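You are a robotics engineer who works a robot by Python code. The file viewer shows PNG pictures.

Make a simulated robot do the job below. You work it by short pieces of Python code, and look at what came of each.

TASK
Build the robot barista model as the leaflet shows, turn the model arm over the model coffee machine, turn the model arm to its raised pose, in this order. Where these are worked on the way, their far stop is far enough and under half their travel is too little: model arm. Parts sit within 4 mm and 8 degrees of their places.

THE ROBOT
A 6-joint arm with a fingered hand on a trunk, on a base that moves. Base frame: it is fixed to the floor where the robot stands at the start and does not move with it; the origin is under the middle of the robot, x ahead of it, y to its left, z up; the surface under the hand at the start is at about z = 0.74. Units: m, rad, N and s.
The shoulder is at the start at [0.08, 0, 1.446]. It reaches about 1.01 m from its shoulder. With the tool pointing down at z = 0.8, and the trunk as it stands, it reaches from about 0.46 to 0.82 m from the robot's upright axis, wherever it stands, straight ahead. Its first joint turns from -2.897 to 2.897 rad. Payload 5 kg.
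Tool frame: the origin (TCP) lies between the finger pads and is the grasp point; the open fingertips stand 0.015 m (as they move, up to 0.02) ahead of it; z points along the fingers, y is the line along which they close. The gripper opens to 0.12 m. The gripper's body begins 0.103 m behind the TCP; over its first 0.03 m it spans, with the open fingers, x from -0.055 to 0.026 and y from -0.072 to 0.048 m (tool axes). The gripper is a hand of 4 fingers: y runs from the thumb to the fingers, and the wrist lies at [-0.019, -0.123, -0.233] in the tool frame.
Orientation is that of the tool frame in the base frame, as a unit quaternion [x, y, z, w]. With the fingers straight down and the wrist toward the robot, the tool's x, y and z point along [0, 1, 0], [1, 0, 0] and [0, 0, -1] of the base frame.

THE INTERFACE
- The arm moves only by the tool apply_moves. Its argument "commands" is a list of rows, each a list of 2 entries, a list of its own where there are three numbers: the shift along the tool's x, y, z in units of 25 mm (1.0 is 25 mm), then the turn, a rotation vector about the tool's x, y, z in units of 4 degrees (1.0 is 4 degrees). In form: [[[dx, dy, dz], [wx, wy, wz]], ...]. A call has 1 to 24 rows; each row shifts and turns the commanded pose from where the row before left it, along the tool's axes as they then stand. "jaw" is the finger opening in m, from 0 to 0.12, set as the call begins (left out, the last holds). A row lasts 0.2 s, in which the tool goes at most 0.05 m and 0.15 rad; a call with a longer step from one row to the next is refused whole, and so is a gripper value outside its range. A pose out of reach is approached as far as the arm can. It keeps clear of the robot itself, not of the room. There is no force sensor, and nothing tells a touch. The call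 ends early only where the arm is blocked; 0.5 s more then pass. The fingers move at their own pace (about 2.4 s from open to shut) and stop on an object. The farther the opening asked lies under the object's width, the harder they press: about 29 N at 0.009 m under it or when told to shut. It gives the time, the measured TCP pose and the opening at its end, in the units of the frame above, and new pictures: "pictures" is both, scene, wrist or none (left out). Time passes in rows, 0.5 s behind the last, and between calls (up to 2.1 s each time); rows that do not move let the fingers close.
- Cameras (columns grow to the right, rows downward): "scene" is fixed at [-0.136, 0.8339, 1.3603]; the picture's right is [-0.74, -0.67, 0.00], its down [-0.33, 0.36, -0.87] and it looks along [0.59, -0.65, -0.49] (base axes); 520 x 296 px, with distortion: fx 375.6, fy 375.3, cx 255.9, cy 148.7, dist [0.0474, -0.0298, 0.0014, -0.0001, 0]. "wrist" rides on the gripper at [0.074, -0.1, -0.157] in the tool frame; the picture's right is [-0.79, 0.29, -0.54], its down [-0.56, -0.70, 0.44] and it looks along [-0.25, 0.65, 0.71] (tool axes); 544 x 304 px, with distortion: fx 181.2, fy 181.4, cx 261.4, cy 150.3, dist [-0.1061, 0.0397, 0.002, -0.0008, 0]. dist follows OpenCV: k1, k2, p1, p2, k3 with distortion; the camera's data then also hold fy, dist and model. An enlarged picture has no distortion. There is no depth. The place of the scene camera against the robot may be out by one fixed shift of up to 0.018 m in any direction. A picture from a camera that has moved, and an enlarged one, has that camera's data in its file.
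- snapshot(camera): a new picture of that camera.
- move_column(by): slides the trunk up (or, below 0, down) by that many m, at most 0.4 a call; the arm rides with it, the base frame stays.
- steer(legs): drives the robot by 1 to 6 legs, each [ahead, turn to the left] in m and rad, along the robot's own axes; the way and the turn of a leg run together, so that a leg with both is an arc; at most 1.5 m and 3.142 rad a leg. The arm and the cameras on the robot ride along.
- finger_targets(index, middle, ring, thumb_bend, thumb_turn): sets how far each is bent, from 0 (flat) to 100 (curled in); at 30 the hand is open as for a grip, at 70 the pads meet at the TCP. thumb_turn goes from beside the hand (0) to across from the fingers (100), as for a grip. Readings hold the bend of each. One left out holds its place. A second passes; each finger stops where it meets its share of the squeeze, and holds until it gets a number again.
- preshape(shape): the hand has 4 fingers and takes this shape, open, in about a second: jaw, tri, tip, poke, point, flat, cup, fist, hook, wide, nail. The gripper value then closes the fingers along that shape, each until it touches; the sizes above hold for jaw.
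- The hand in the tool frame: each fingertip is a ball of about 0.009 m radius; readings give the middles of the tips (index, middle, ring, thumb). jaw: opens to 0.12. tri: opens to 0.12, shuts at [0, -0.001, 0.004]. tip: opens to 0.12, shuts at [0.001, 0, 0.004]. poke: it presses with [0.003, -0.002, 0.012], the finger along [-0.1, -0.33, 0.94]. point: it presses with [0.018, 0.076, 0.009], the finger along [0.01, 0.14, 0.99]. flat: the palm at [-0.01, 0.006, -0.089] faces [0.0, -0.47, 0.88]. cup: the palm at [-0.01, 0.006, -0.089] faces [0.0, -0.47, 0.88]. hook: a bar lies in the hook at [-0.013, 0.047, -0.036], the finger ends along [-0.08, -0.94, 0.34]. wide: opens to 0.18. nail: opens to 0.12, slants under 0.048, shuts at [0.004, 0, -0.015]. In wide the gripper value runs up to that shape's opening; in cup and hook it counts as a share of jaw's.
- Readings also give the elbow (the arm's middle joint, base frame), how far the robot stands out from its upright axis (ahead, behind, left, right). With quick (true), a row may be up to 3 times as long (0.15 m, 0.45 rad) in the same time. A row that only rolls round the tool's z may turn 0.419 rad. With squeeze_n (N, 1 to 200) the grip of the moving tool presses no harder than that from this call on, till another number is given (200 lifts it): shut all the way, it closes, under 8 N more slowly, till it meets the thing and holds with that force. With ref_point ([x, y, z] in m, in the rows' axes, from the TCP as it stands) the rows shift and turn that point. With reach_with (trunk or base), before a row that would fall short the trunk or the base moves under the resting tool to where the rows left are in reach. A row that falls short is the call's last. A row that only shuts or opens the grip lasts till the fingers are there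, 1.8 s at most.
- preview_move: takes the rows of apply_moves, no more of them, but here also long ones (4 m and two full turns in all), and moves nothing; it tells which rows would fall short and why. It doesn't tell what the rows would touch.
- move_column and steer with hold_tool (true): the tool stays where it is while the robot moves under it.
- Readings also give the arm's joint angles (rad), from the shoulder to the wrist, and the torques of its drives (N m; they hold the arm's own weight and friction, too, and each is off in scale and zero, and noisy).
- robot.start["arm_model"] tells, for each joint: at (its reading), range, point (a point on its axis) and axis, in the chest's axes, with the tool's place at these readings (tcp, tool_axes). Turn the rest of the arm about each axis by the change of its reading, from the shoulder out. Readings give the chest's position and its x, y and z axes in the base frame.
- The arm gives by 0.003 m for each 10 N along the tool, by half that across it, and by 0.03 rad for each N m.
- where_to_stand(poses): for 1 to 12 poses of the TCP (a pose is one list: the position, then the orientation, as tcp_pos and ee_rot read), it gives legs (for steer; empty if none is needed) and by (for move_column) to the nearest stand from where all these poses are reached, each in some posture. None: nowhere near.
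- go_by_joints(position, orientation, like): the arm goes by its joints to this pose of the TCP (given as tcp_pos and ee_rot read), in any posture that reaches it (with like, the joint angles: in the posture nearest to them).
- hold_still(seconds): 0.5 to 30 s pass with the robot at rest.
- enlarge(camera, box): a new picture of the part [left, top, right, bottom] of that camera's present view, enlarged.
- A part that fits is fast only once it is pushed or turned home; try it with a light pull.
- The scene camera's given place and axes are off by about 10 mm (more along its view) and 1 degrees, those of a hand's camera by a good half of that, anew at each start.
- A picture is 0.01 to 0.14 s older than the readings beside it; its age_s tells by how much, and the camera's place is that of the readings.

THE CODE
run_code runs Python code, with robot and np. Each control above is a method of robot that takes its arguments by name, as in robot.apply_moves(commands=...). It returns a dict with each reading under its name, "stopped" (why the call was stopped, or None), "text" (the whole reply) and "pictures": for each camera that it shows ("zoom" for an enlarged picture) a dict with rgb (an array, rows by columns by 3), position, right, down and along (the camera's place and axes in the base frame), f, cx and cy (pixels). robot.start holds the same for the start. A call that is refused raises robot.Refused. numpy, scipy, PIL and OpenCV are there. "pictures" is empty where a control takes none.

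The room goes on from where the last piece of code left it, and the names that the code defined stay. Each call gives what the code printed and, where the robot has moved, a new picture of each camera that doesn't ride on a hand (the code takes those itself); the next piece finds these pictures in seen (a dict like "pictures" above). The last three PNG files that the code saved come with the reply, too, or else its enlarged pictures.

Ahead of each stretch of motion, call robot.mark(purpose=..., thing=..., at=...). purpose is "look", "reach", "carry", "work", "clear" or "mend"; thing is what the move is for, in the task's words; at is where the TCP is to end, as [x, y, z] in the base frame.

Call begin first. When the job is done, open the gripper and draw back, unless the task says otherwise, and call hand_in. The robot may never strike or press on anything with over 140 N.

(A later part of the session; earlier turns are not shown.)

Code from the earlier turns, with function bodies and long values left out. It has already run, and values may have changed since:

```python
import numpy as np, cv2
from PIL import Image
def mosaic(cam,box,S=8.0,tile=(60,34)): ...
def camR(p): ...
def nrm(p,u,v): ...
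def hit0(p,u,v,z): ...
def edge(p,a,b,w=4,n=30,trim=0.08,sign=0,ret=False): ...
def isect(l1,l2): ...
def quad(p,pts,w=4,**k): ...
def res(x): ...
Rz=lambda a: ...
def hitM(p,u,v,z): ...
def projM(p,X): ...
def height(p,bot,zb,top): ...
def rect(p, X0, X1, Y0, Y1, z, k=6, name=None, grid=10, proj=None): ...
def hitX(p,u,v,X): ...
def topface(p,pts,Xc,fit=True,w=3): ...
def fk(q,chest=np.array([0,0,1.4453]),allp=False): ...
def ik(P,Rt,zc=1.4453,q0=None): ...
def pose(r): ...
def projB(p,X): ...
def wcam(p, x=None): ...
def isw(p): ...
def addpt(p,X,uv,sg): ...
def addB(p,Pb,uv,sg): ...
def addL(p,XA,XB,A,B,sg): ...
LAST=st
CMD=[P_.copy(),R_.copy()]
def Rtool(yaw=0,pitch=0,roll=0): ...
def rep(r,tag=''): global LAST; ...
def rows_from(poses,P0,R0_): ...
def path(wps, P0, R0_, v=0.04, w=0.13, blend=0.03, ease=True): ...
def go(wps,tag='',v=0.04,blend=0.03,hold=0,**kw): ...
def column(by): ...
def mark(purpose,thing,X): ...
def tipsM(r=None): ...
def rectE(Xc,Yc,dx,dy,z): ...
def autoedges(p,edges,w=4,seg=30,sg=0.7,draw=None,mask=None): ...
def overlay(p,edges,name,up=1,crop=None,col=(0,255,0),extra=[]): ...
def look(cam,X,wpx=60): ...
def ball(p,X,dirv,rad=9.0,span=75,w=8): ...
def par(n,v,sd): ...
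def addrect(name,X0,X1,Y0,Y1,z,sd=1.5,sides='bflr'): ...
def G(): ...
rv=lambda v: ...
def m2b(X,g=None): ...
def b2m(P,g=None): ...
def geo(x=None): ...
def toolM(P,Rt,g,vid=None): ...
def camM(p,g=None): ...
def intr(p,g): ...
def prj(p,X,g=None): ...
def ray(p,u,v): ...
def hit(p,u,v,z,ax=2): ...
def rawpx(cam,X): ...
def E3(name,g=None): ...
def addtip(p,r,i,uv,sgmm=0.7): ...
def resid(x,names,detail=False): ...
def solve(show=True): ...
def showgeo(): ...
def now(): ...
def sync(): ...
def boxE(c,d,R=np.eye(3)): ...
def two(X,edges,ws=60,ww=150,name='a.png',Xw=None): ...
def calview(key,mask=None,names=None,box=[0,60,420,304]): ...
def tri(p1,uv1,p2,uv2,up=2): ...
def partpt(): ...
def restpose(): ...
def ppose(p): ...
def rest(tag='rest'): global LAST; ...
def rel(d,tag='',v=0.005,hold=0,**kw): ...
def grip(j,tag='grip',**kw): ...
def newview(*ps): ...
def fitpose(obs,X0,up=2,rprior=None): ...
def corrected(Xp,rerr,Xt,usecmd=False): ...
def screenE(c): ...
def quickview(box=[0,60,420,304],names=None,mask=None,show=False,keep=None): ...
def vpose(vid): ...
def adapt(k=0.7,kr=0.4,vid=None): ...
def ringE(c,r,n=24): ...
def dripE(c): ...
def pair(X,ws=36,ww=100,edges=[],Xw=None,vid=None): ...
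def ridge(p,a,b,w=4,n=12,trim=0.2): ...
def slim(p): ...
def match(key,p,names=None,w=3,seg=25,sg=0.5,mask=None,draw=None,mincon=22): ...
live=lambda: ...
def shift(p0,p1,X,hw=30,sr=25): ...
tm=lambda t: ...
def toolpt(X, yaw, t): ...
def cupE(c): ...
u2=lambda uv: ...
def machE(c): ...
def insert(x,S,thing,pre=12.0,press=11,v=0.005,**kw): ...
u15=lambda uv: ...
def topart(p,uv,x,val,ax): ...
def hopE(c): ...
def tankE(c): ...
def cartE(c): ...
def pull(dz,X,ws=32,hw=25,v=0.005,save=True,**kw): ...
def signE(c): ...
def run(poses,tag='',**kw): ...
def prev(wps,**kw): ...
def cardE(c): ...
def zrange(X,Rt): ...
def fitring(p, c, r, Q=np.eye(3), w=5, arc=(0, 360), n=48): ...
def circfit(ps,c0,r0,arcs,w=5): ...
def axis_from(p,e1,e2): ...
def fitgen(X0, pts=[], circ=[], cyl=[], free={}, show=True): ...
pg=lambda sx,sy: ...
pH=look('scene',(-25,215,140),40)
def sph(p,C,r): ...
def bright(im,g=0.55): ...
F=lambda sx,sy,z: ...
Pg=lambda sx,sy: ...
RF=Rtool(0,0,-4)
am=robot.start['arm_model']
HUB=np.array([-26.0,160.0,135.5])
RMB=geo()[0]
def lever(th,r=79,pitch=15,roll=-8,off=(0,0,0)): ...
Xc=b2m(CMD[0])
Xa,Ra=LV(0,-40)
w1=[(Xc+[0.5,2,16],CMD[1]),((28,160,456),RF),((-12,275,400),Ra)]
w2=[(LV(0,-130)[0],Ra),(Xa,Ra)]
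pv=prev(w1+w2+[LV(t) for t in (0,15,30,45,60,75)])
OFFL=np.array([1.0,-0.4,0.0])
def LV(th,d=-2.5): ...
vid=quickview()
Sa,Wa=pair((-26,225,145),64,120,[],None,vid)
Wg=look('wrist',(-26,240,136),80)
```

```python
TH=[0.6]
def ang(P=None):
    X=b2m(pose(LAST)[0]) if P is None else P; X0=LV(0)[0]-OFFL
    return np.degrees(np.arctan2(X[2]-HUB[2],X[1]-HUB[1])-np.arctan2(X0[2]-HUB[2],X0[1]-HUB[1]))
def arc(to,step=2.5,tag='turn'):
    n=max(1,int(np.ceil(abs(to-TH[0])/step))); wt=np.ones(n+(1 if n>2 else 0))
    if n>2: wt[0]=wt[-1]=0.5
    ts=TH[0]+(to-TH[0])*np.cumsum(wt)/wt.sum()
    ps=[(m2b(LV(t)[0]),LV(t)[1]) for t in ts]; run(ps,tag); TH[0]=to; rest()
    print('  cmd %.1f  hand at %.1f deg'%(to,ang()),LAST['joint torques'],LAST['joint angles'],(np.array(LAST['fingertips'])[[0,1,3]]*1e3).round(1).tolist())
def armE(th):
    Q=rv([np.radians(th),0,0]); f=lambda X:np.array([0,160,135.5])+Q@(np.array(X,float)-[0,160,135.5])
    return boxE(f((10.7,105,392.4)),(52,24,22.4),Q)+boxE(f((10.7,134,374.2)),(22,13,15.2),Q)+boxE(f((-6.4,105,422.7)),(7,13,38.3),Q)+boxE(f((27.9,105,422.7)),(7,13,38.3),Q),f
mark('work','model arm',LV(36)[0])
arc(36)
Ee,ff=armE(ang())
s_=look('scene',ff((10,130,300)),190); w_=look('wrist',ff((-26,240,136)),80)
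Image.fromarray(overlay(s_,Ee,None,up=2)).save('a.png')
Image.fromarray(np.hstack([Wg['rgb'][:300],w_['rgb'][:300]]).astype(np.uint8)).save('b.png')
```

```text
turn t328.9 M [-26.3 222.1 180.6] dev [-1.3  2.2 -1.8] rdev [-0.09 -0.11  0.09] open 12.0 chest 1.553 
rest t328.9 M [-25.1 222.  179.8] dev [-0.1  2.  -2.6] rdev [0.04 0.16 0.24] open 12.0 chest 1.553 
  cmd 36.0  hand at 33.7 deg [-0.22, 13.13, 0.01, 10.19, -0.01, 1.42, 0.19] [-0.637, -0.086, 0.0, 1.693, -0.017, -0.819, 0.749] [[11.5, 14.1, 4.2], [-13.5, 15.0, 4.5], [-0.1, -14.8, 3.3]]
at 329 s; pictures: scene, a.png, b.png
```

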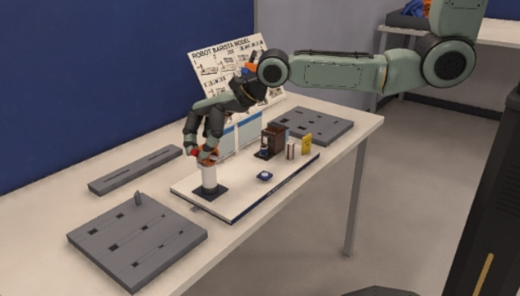

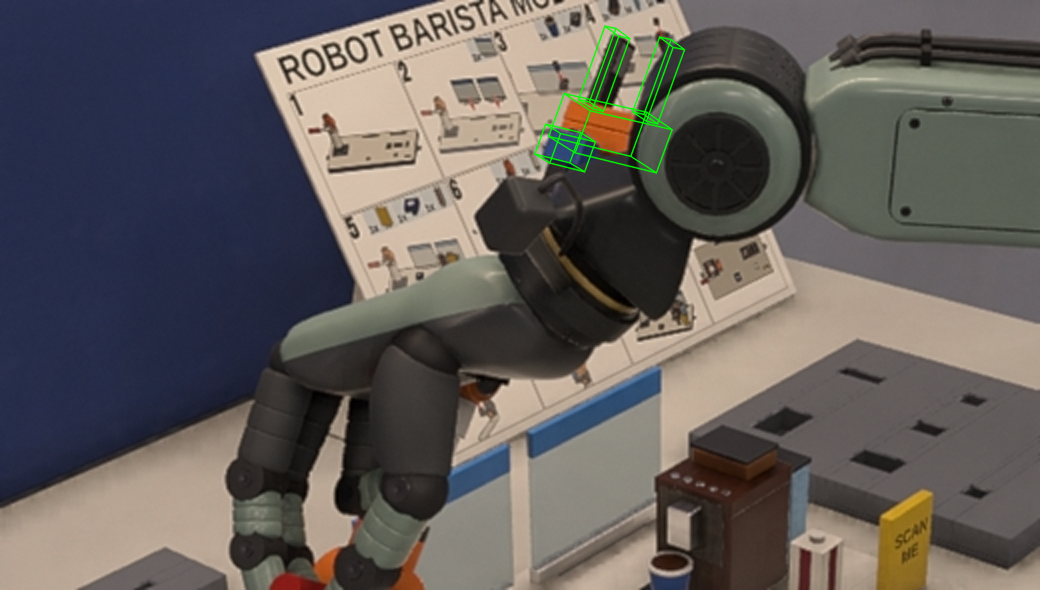

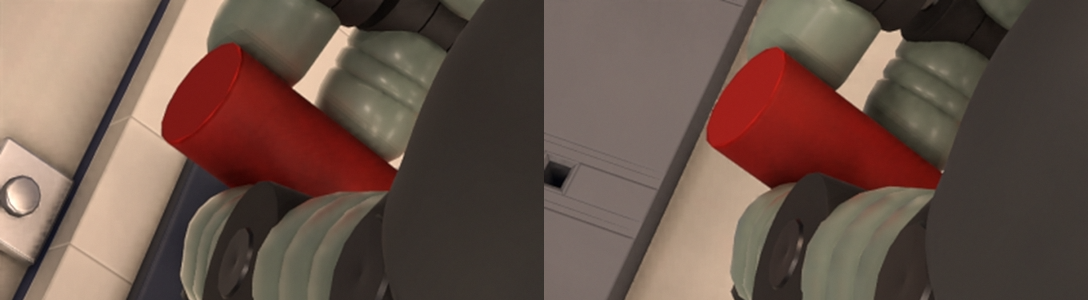

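```python
mark('work','model arm',LV(62)[0])
for t in (47,56,65,74):
    arc(t,step=2.3)
    if t-ang()>4.6: break
Ee,ff=armE(ang())
s_=look('scene',(10,20,190),190); w_=look('wrist',ff((-26,240,136)),80)
Image.fromarray(overlay(s_,Ee,None,up=2)).save('a.png')
Image.fromarray(np.hstack([Wg['rgb'][:300],w_['rgb'][:300]]).astype(np.uint8)).save('b.png')
```

```text
turn t330.4 M [-25.2 211.7 191.5] dev [-0.2  1.8 -1.5] rdev [ 0.02 -0.12  0.35] open 12.4 chest 1.553 
rest t330.4 M [-25.5 210.4 191.2] dev [-0.5  0.6 -1.9] rdev [-0.05 -0.17  0.32] open 12.4 chest 1.553 
  cmd 47.0  hand at 46.0 deg [1.4, 10.6, 0.44, 9.62, 0.46, 1.4, 0.1] [-0.518, -0.136, 0.0, 1.693, 0.298, -0.688, 0.546] [[11.5, 14.1, 4.2], [-13.5, 15.0, 4.5], [-0.1, -14.8, 3.3]]
turn t331.8 M [-26.  202.5 199.1] dev [-1.   2.2 -1.1] rdev [ 0.19 -0.13  0.28] open 12.4 chest 1.553 
rest t331.8 M [-25.1 201.3 200.2] dev [-0.1  1.1 -0. ] rdev [ 0.09 -0.1   0.45] open 12.4 chest 1.553 
  cmd 56.0  hand at 55.6 deg [2.37, 9.78, 0.24, 9.1, 1.03, 1.23, 0.14] [-0.415, -0.161, 0.0, 1.656, 0.641, -0.628, 0.295] [[11.5, 14.1, 4.2], [-13.3, 14.1, 3.2], [-0.1, -14.8, 3.3]]
turn t333.1 M [-24.9 191.2 205.8] dev [0.1 1.6 0.1] rdev [-0.07 -0.08  0.16] open 12.4 chest 1.553 
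rest t333.1 M [-23.7 190.3 205.4] dev [ 1.3  0.7 -0.3] rdev [-0.09 -0.17  0.29] open 12.4 chest 1.553 
  cmd 65.0  hand at 64.7 deg [0.48, 9.64, -0.21, 7.93, 1.26, 0.93, -0.01] [-0.325, -0.169, 0.0, 1.59, 1.0, -0.623, 0.019] [[11.5, 14.1, 4.2], [-13.3, 14.1, 3.2], [-0.1, -14.8, 3.3]]
turn t334.4 M [-25.6 178.4 208.9] dev [-0.6  0.2 -0.7] rdev [ 0.16 -0.28  0.01] open 12.4 chest 1.553 
rest t334.4 M [-24.1 180.  206.7] dev [ 0.9  1.7 -2.9] rdev [ 0.04 -0.31  0.27] open 12.4 chest 1.553 
  cmd 74.0  hand at 72.5 deg [1.48, 9.37, 0.42, 7.61, 1.29, 0.37, 0.17] [-0.237, -0.161, 0.0, 1.485, 1.354, -0.677, -0.253] [[11.5, 14.1, 4.2], [-11.0, 14.3, 4.6], [-0.1, -14.8, 3.3]]
at 334 s; pictures: scene, a.png, b.png
```

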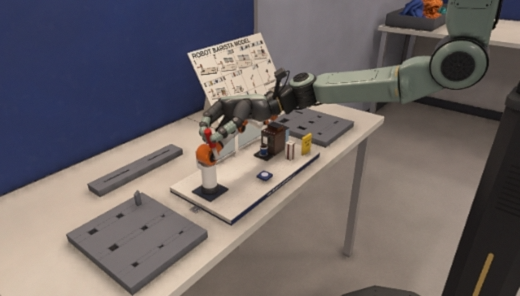

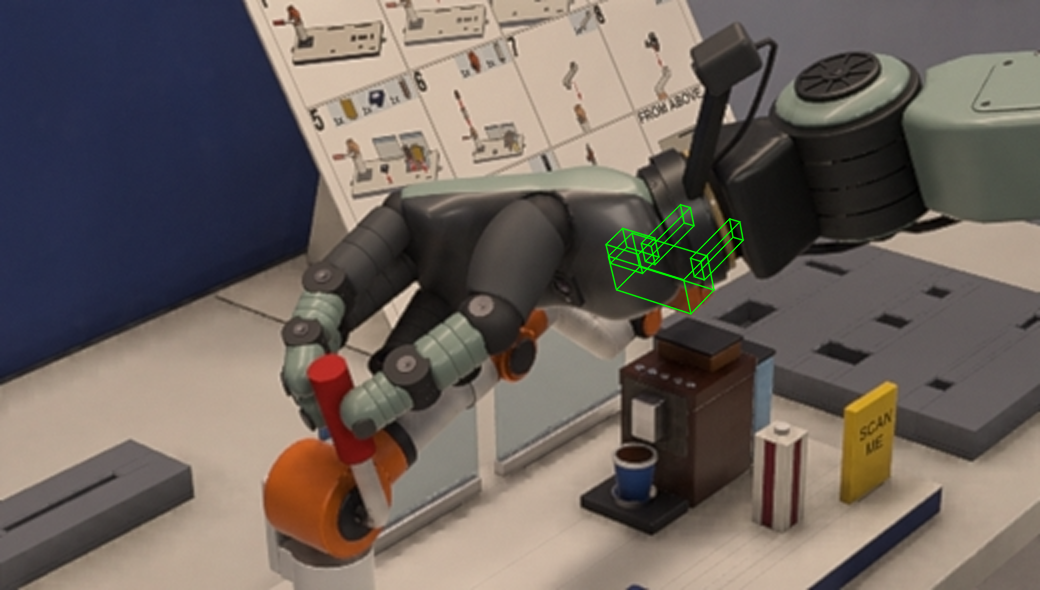

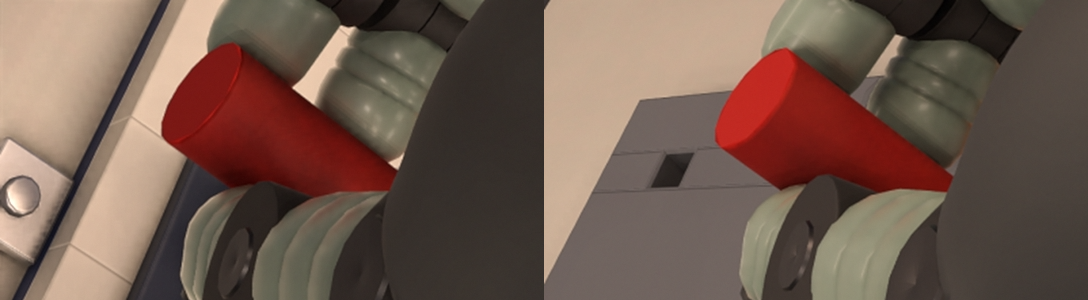

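```python
def capang(p,uv,up=2):
    X=hit(p,*((np.array(uv,float)+0.5)/up-0.5),-9.4,0); d=X[1:]-HUB[1:]; d0=np.array([105.5-160,358.8-135.5])
    return X.round(1),round(np.linalg.norm(d),1),round(np.linalg.norm(d0),1),round(np.degrees(np.arctan2(d[1],d[0])-np.arctan2(d0[1],d0[0])),2)
print(capang(s_,(652,322)))
s2=look('scene',(10,-90,125),70); Image.fromarray(overlay(s2,[],None,up=2)).save('a.png')
for uv in [(655,336),(690,318),(742,338),(708,358)]: print('hopper',hit(s_,*u2(uv),107,2).round(0))
for th in (73,76,78,80,82,84):
    _,f_=armE(th); print(th,[f_(X)[1:].round(0).tolist() for X in [(0,92.5,358.8),(0,93,381.4),(0,93,403.6),(0,98.5,442)]])
```

```text
(array([ -9.4, -67.4, 148.7]), np.float64(227.7), np.float64(229.9), np.float64(72.96))
hopper [  31. -124.  107.]
hopper [  30. -157.  107.]
hopper [ -10. -153.  107.]
hopper [ -10. -120.  107.]
73 [[-73.0, 136.0], [-95.0, 143.0], [-116.0, 150.0], [-151.0, 166.0]]
76 [[-73.0, 124.0], [-95.0, 130.0], [-116.0, 135.0], [-152.0, 150.0]]
78 [[-72.0, 116.0], [-94.0, 121.0], [-116.0, 126.0], [-153.0, 139.0]]
80 [[-72.0, 108.0], [-94.0, 112.0], [-116.0, 116.0], [-153.0, 128.0]]
82 [[-71.0, 100.0], [-93.0, 103.0], [-115.0, 106.0], [-152.0, 117.0]]
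84 [[-69.0, 92.0], [-92.0, 95.0], [-114.0, 97.0], [-151.0, 106.0]]
at 334 s; pictures: a.png
```

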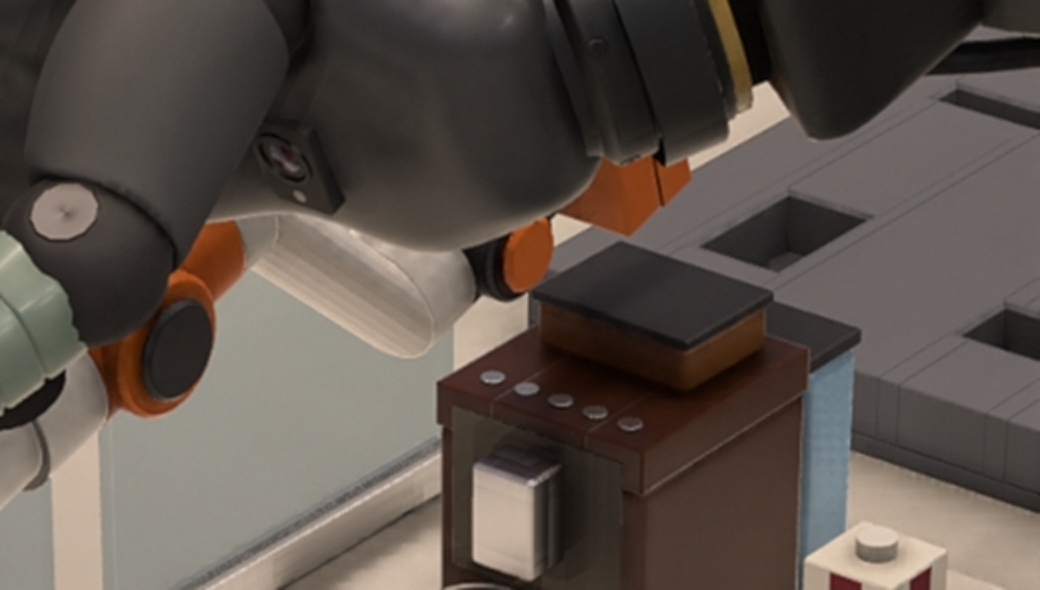

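```python
def capfind(p):
    im=np.asarray(p['rgb']).astype(float); return im
mark('work','model arm',LV(79)[0])
arc(79,step=1.7)
s3=look('scene',(10,-90,125),70); w_=look('wrist',ff((-26,240,136)),80)
Image.fromarray(overlay(s3,[],None,up=2)).save('a.png')
Image.fromarray(np.hstack([Wg['rgb'][:300],w_['rgb'][:300]]).astype(np.uint8)).save('b.png')
print(capang(s2,(528,256)))
```

```text
turn t335.6 M [-25.8 173.3 209.7] dev [-0.8  1.6 -1.2] rdev [-0.12 -0.11  0.11] open 12.4 chest 1.553 
rest t335.6 M [-23.7 173.3 208.7] dev [ 1.3  1.5 -2.3] rdev [-0.02 -0.1   0.18] open 12.4 chest 1.553 
  cmd 79.0  hand at 77.9 deg [1.66, 8.7, -0.06, 8.18, 1.44, 0.19, 0.07] [-0.199, -0.148, 0.0, 1.419, 1.51, -0.728, -0.365] [[11.5, 14.1, 4.2], [-11.0, 14.3, 4.6], [-0.1, -14.8, 3.3]]
(array([ -9.4, -68.2, 147.9]), np.float64(228.6), np.float64(229.9), np.float64(73.17))
at 336 s; pictures: scene, a.png, b.png
```

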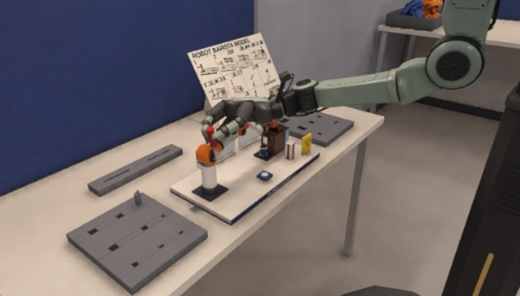

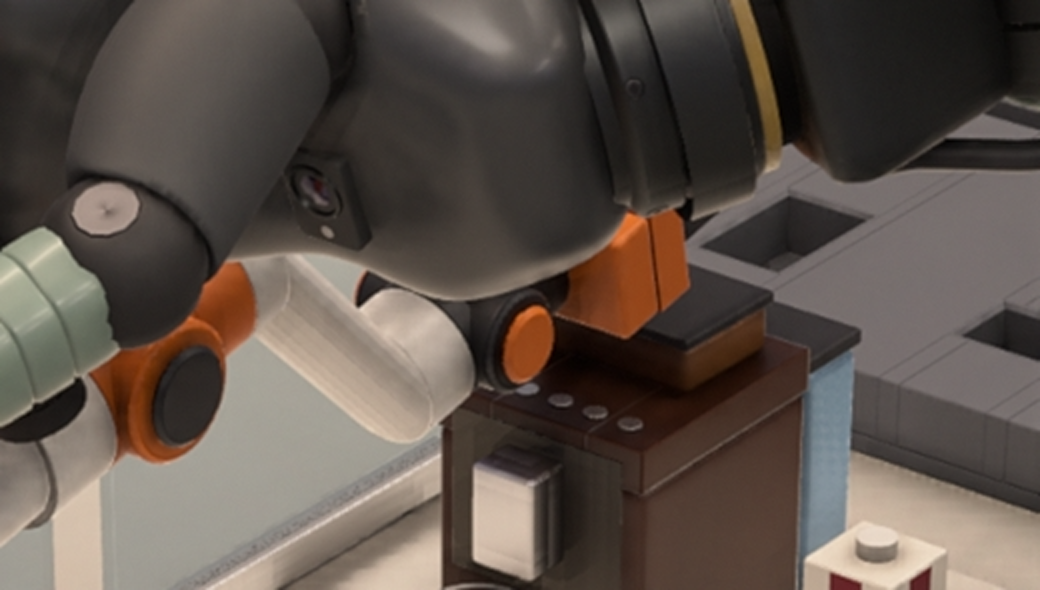

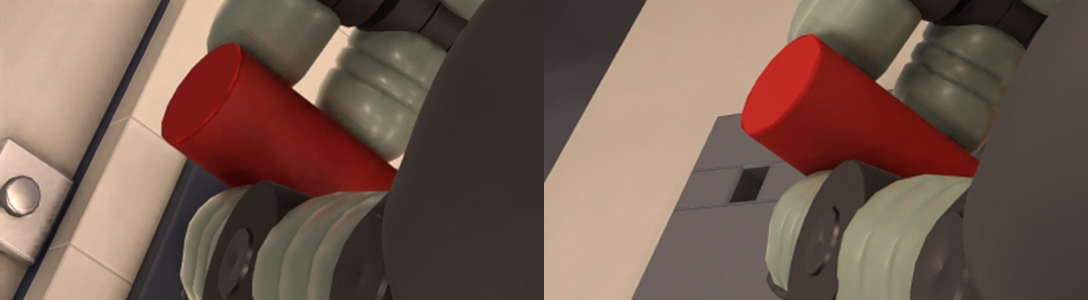

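```python
print(capang(s3,(528,344)))
Ee,ff=armE(capang(s3,(528,344))[3])
Image.fromarray(overlay(s3,Ee+boxE((10.5,-138.5,106),(40,34,2)),None,up=2)).save('a.png')
s4=look('scene',(5,165,125),50); Image.fromarray(overlay(s4,[],None,up=2)).save('b.png')
```

```text
(array([ -9.4, -68.5, 128.2]), np.float64(228.6), np.float64(229.9), np.float64(-281.89))
at 336 s; pictures: a.png, b.png
```

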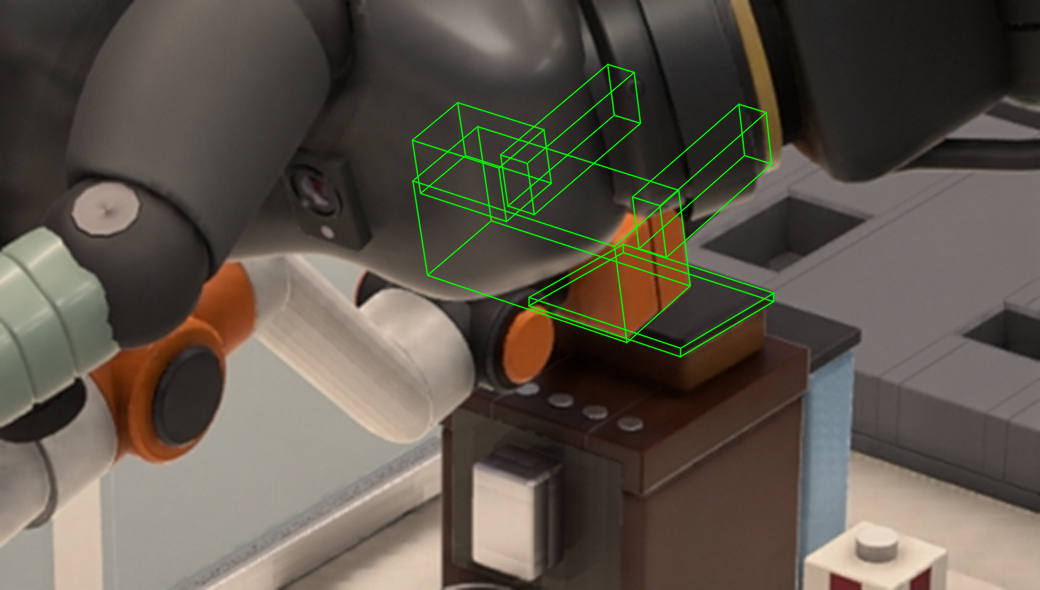

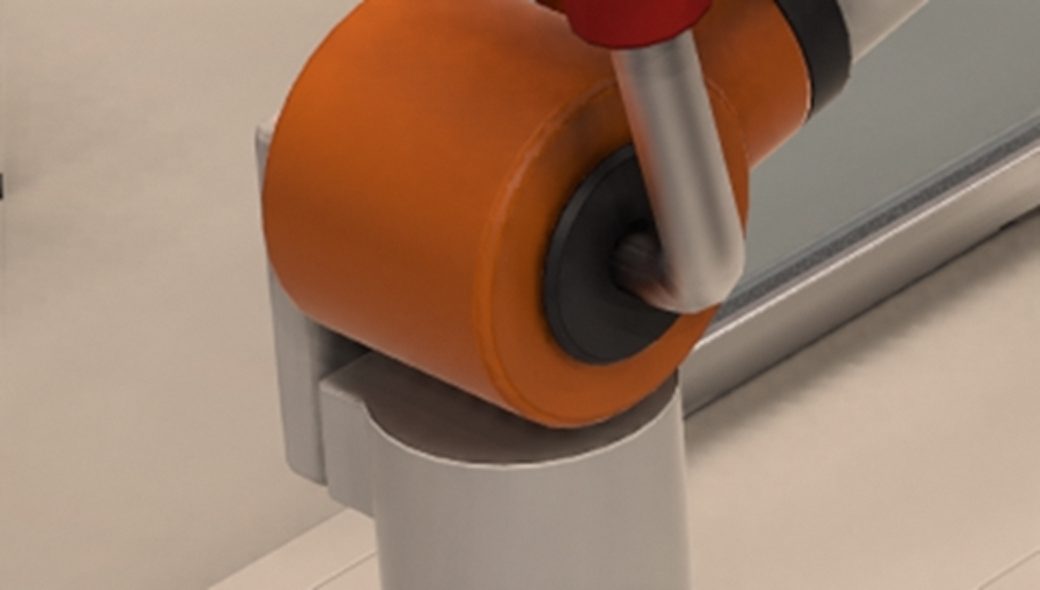

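```python
mark('work','model arm',LV(82.5)[0])
arc(82.5,step=1.2)
s5=look('scene',(10,-90,125),70)
Image.fromarray(overlay(s5,[],None,up=2)).save('a.png')
```

```text
turn t336.7 M [-25.4 169.7 209.6] dev [-0.4  2.6 -1.9] rdev [-0.08 -0.18 -0.07] open 12.4 chest 1.553 
rest t336.7 M [-25.1 170.7 209.9] dev [-0.1  3.6 -1.6] rdev [-0.09 -0.33  0.18] open 12.4 chest 1.553 
  cmd 82.5  hand at 79.9 deg [2.86, 9.35, 0.47, 7.54, 1.99, 0.23, 0.17] [-0.176, -0.136, 0.0, 1.363, 1.618, -0.768, -0.445] [[11.5, 14.1, 4.2], [-11.0, 14.3, 4.6], [-0.1, -14.8, 3.3]]
at 337 s; pictures: scene, a.png
```

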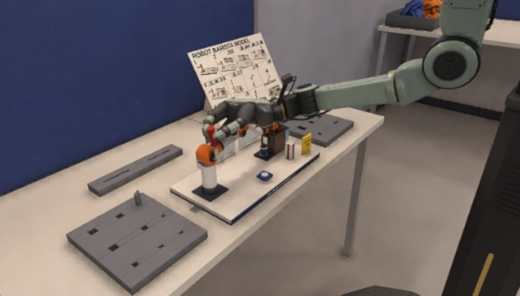

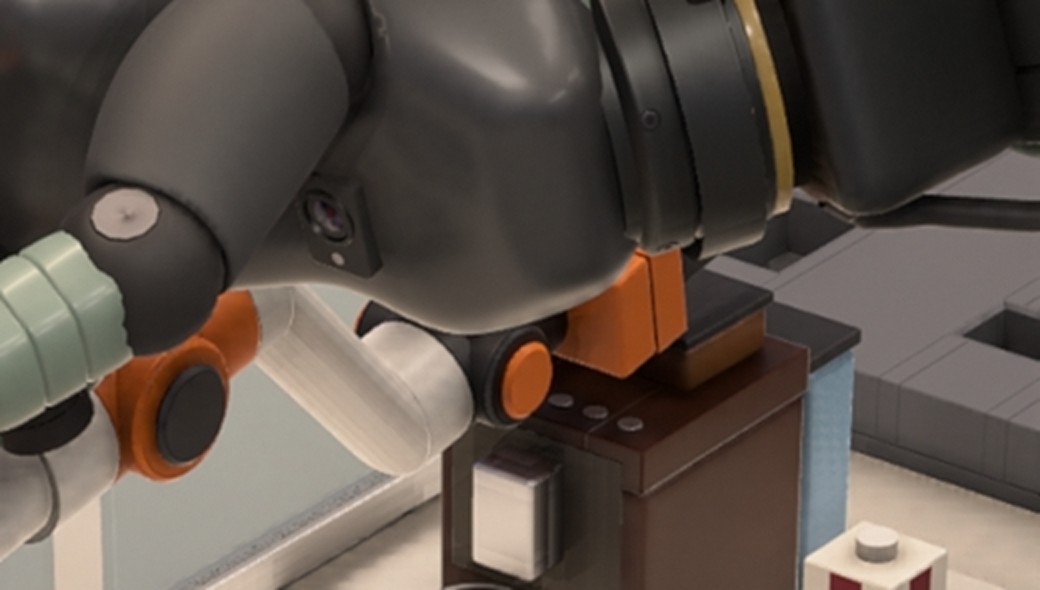

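```python
print(capang(s5,(526,380))[3]+360)
mark('work','model arm',LV(0)[0])
arc(25,step=2.5)
w_=look('wrist',armE(ang())[1]((-26,240,136)),80)
if ang()-25<5:
    arc(0,step=2.3)
Ee,ff=armE(ang())
s_=look('scene',(10,130,300),190); w2_=look('wrist',ff((-26,240,136)),80)
Image.fromarray(overlay(s_,armE(0)[0],None,up=2)).save('a.png')
Image.fromarray(np.hstack([w_['rgb'][:300],w2_['rgb'][:300]]).astype(np.uint8)).save('b.png')
```

```text
80.08999999999997
turn t341.8 M [-24.6 225.  173.8] dev [ 0.4 -2.7  3.8] rdev [ 0.16 -0.13  0.2 ] open 12.9 chest 1.553 
rest t341.8 M [-25.5 226.6 172.9] dev [-0.5 -1.1  2.9] rdev [ 0.25 -0.    0.31] open 12.9 chest 1.553 
  cmd 25.0  hand at 27.5 deg [-4.09, 11.72, 0.87, 6.42, 0.82, 0.9, 0.09] [-0.738, -0.023, 0.0, 1.663, -0.236, -0.972, 0.843] [[11.5, 14.1, 4.2], [-9.7, 14.0, 4.0], [-0.1, -14.8, 3.3]]
turn t344.4 M [-25.6 237.6 141.2] dev [-0.6  1.7  3.2] rdev [ 0.2  -0.38  0.54] open 13.7 chest 1.554 
rest t344.4 M [-24.3 237.  142.7] dev [0.7 1.1 4.7] rdev [ 0.13 -0.2   0.48] open 13.7 chest 1.554 
  cmd 0.0  hand at 3.4 deg [-1.1, 16.17, 0.44, 4.68, -0.58, 0.6, 0.28] [-0.932, 0.175, 0.0, 1.381, -0.595, -1.241, 0.925] [[11.5, 14.1, 4.2], [-11.9, 13.9, 2.8], [-0.5, -16.2, 2.7]]
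at 344 s; pictures: scene, a.png, b.png
```

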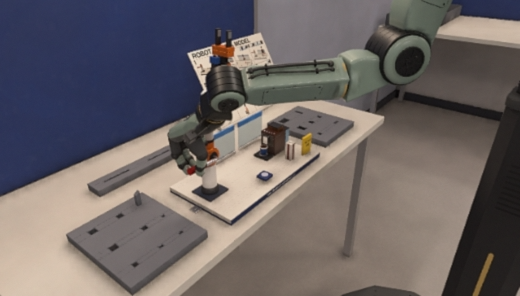

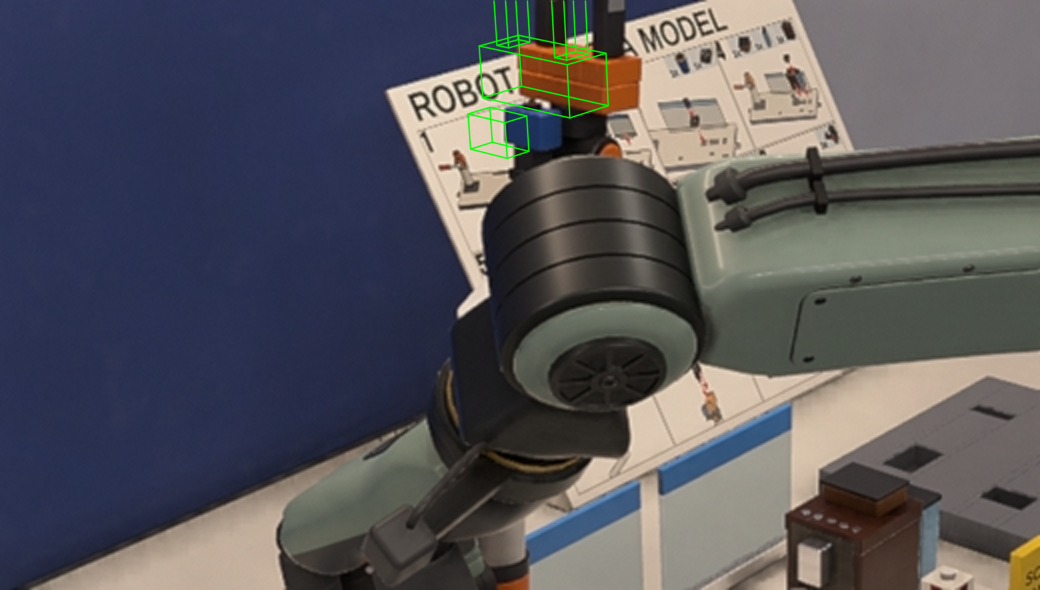

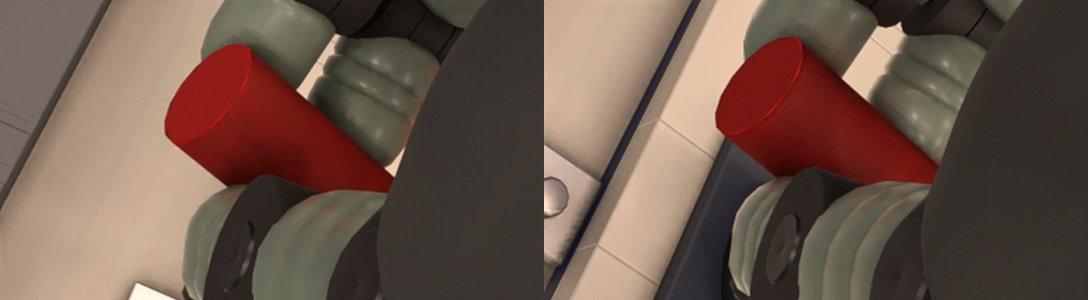

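```python
print(capang(s_,(610,152)))
def palmang(p,uv):
    X=hit(p,*u2(uv),10.9-26,0); d=X[1:]-HUB[1:]; d0=np.array([105.2+12-160,403.7-135.5])
    return X.round(1),round(np.degrees(np.arctan2(d[1],d[0])-np.arctan2(d0[1],d0[0])),2)
mark('work','model arm',LV(-7.5)[0])
arc(-7.5,step=1.6)
s6=look('scene',(10,105,400),70)
Image.fromarray(overlay(s6,armE(0)[0],None,up=2)).save('a.png')
```

```text
(array([ -9.4,  86.5, 358.1]), np.float64(234.4), np.float64(229.9), np.float64(4.57))
turn t345.8 M [-26.3 237.6 134.6] dev [-1.3  1.9  6.6] rdev [ 0.37 -0.14  0.47] open 13.7 chest 1.552 
rest t345.8 M [-24.5 236.  134.8] dev [0.5 0.4 6.8] rdev [ 0.33 -0.14  0.37] open 13.7 chest 1.552 
  cmd -7.5  hand at -2.4 deg [-0.54, 14.17, 0.83, 3.67, 0.23, 0.54, 0.28] [-0.972, 0.246, 0.0, 1.25, -0.677, -1.302, 0.939] [[11.1, 12.7, 3.5], [-11.9, 13.9, 2.8], [-0.5, -16.2, 2.7]]
at 346 s; pictures: scene, a.png
```

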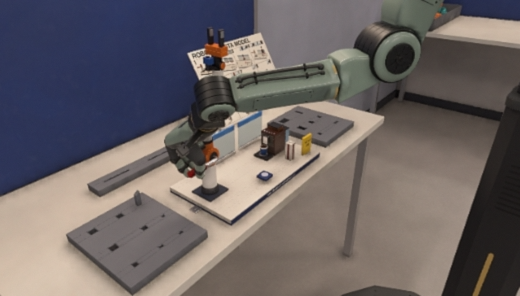

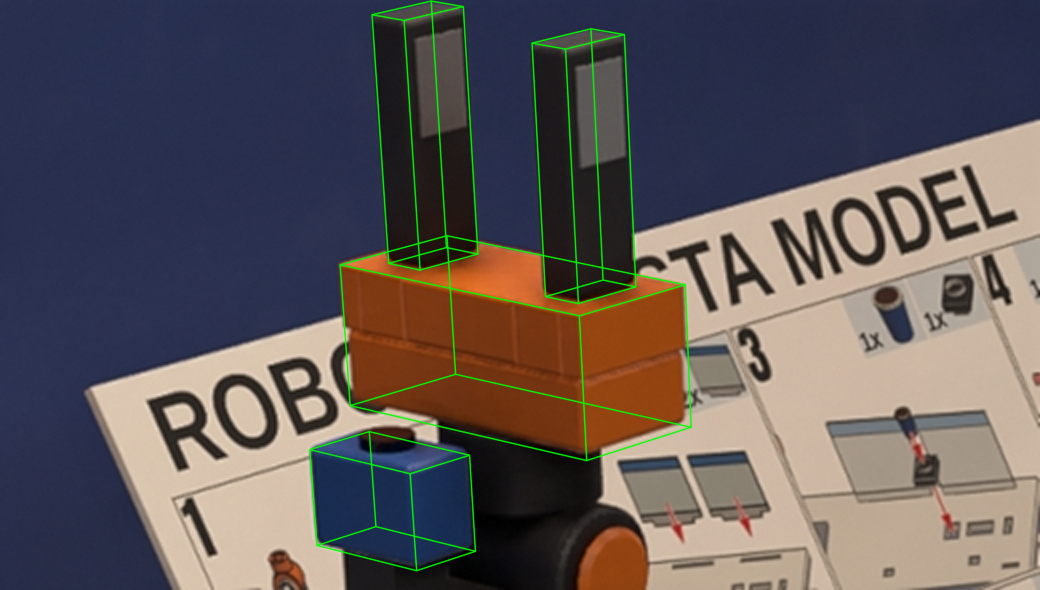

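```python
Xb=np.array([-70,330,300.]); Rb=LV(-4)[1]
print(prev([LV(-4),LV(-4,-70),(Xb,Rb)]))
mark('clear','model arm',Xb)
X_,R_=LV(-4)
run(path([(m2b(X_),R_)],*CMD,v=0.003,ease=False)+[(m2b(X_),R_)]*2,'open',jaw=0.05,squeeze_n=200)
if LAST['opening']>0.035:
    go([LV(-4,-70),(Xb,Rb)],'back',v=0.035)
    rest()
s7=look('scene',(10,105,400),70); s8=look('scene',(10,-60,70),150)
Image.fromarray(overlay(s7,armE(0)[0],None,up=2)).save('a.png'); Image.fromarray(overlay(s8,[],None,up=2)).save('b.png')
```

```text
every row is in reach
open t347.1 M [-25.5 237.1 132.6] dev [-0.5  1.2 -0. ] rdev [-0.02 -0.13  0.05] open 40.1 chest 1.554 
back t349.1 M [-70.3 330.9 301. ] dev [-0.3  0.9  1. ] rdev [ 0.06 -0.21  0.05] open 50.9 chest 1.554 
rest t349.1 M [-71.3 329.2 298.9] dev [-1.3 -0.8 -1.1] rdev [0.13 0.04 0.06] open 50.9 chest 1.554
at 349 s; pictures: scene, a.png, b.png
```

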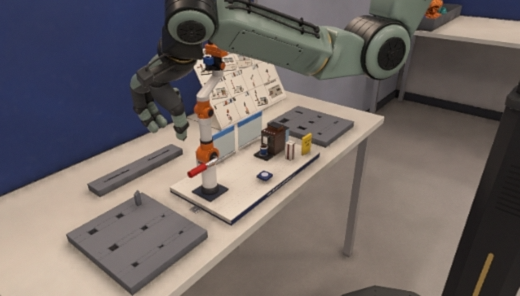

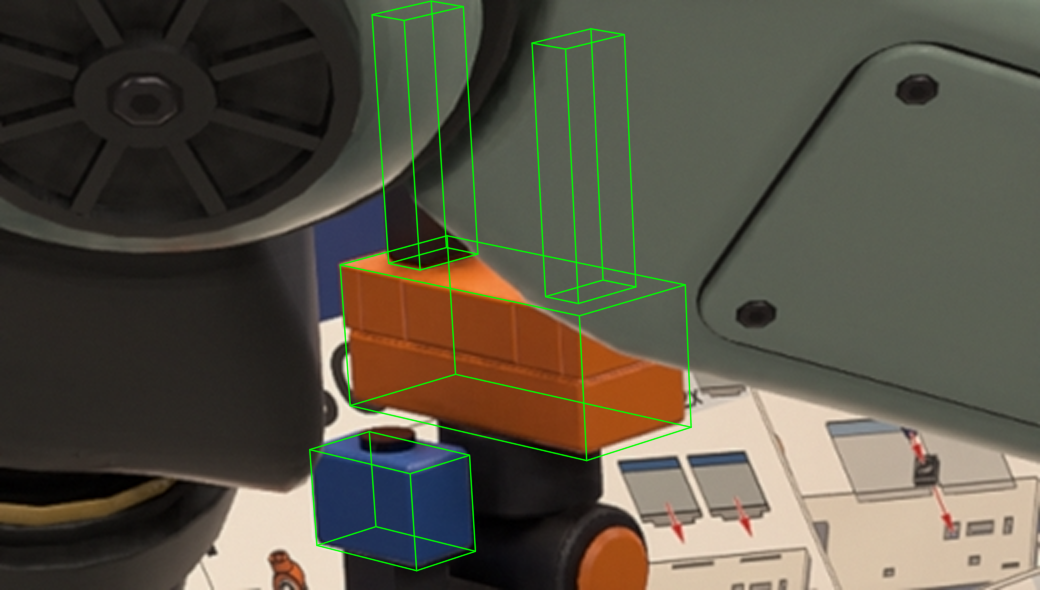

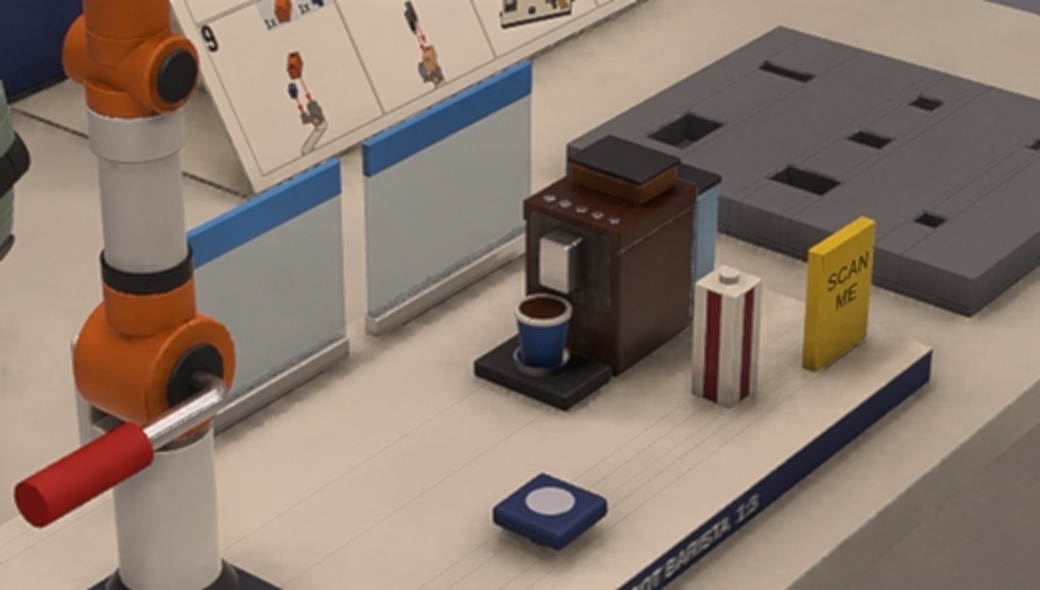

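```python
print(shift(pH,look('scene',(-25,215,140),40),(-25,225,140),hw=50))
s9=look('scene',(10,130,280),150)
Image.fromarray(overlay(s9,[],None,up=2)).save('a.png')
w9=robot.snapshot(camera='wrist')['pictures']['wrist']
Image.fromarray(np.asarray(w9['rgb']).astype(np.uint8)).resize((1088,608)).save('b.png')
```

```text
rise 0.00 mm (px -0.0 -0.0, ncc 1.00)
at 349 s; pictures: a.png, b.png
```

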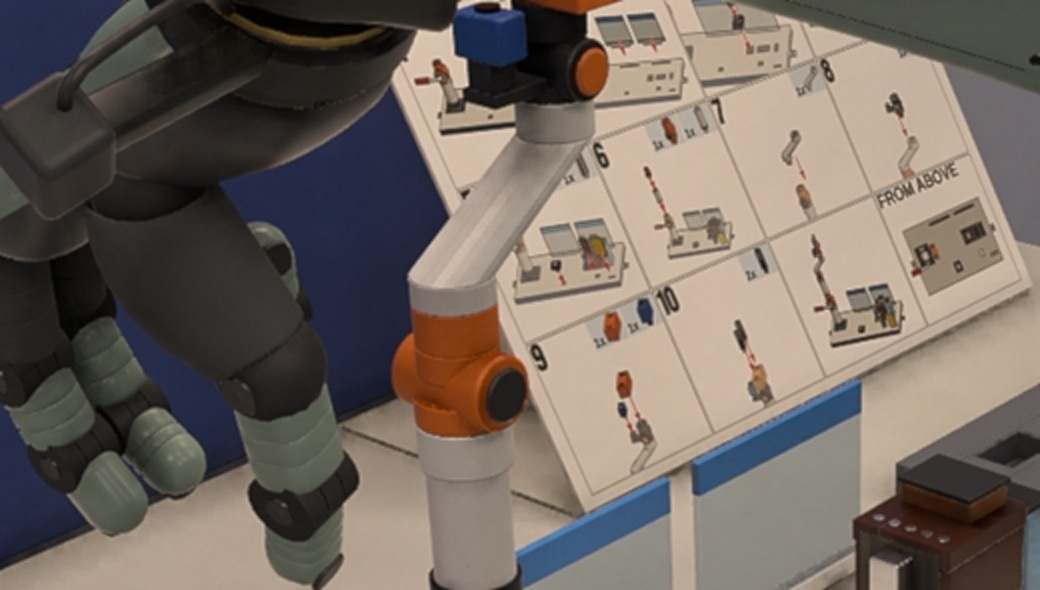

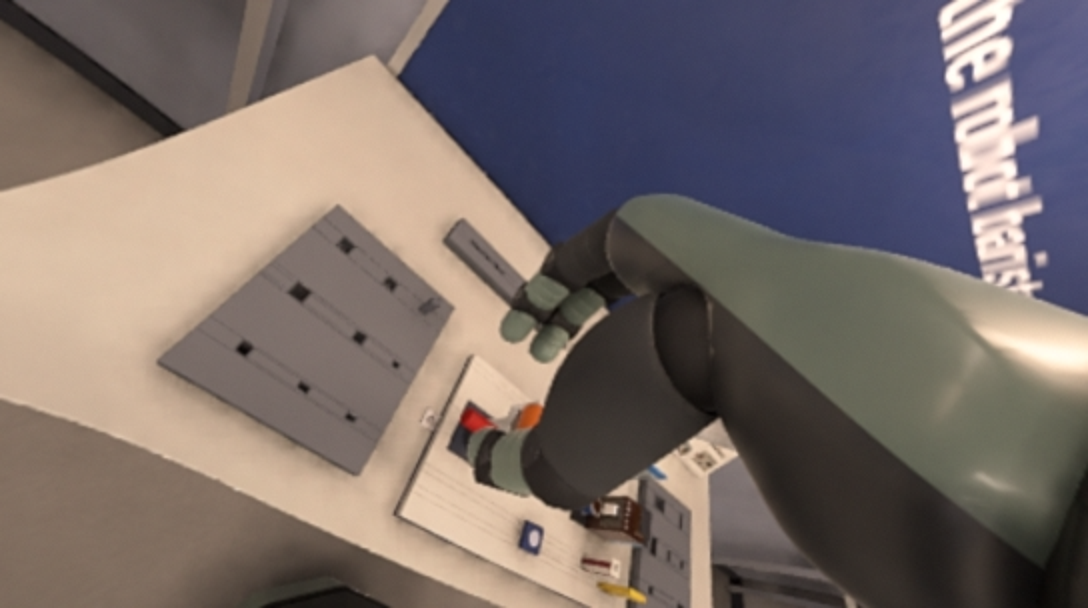

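Request:
hand_in()

```text
Handed in.
```

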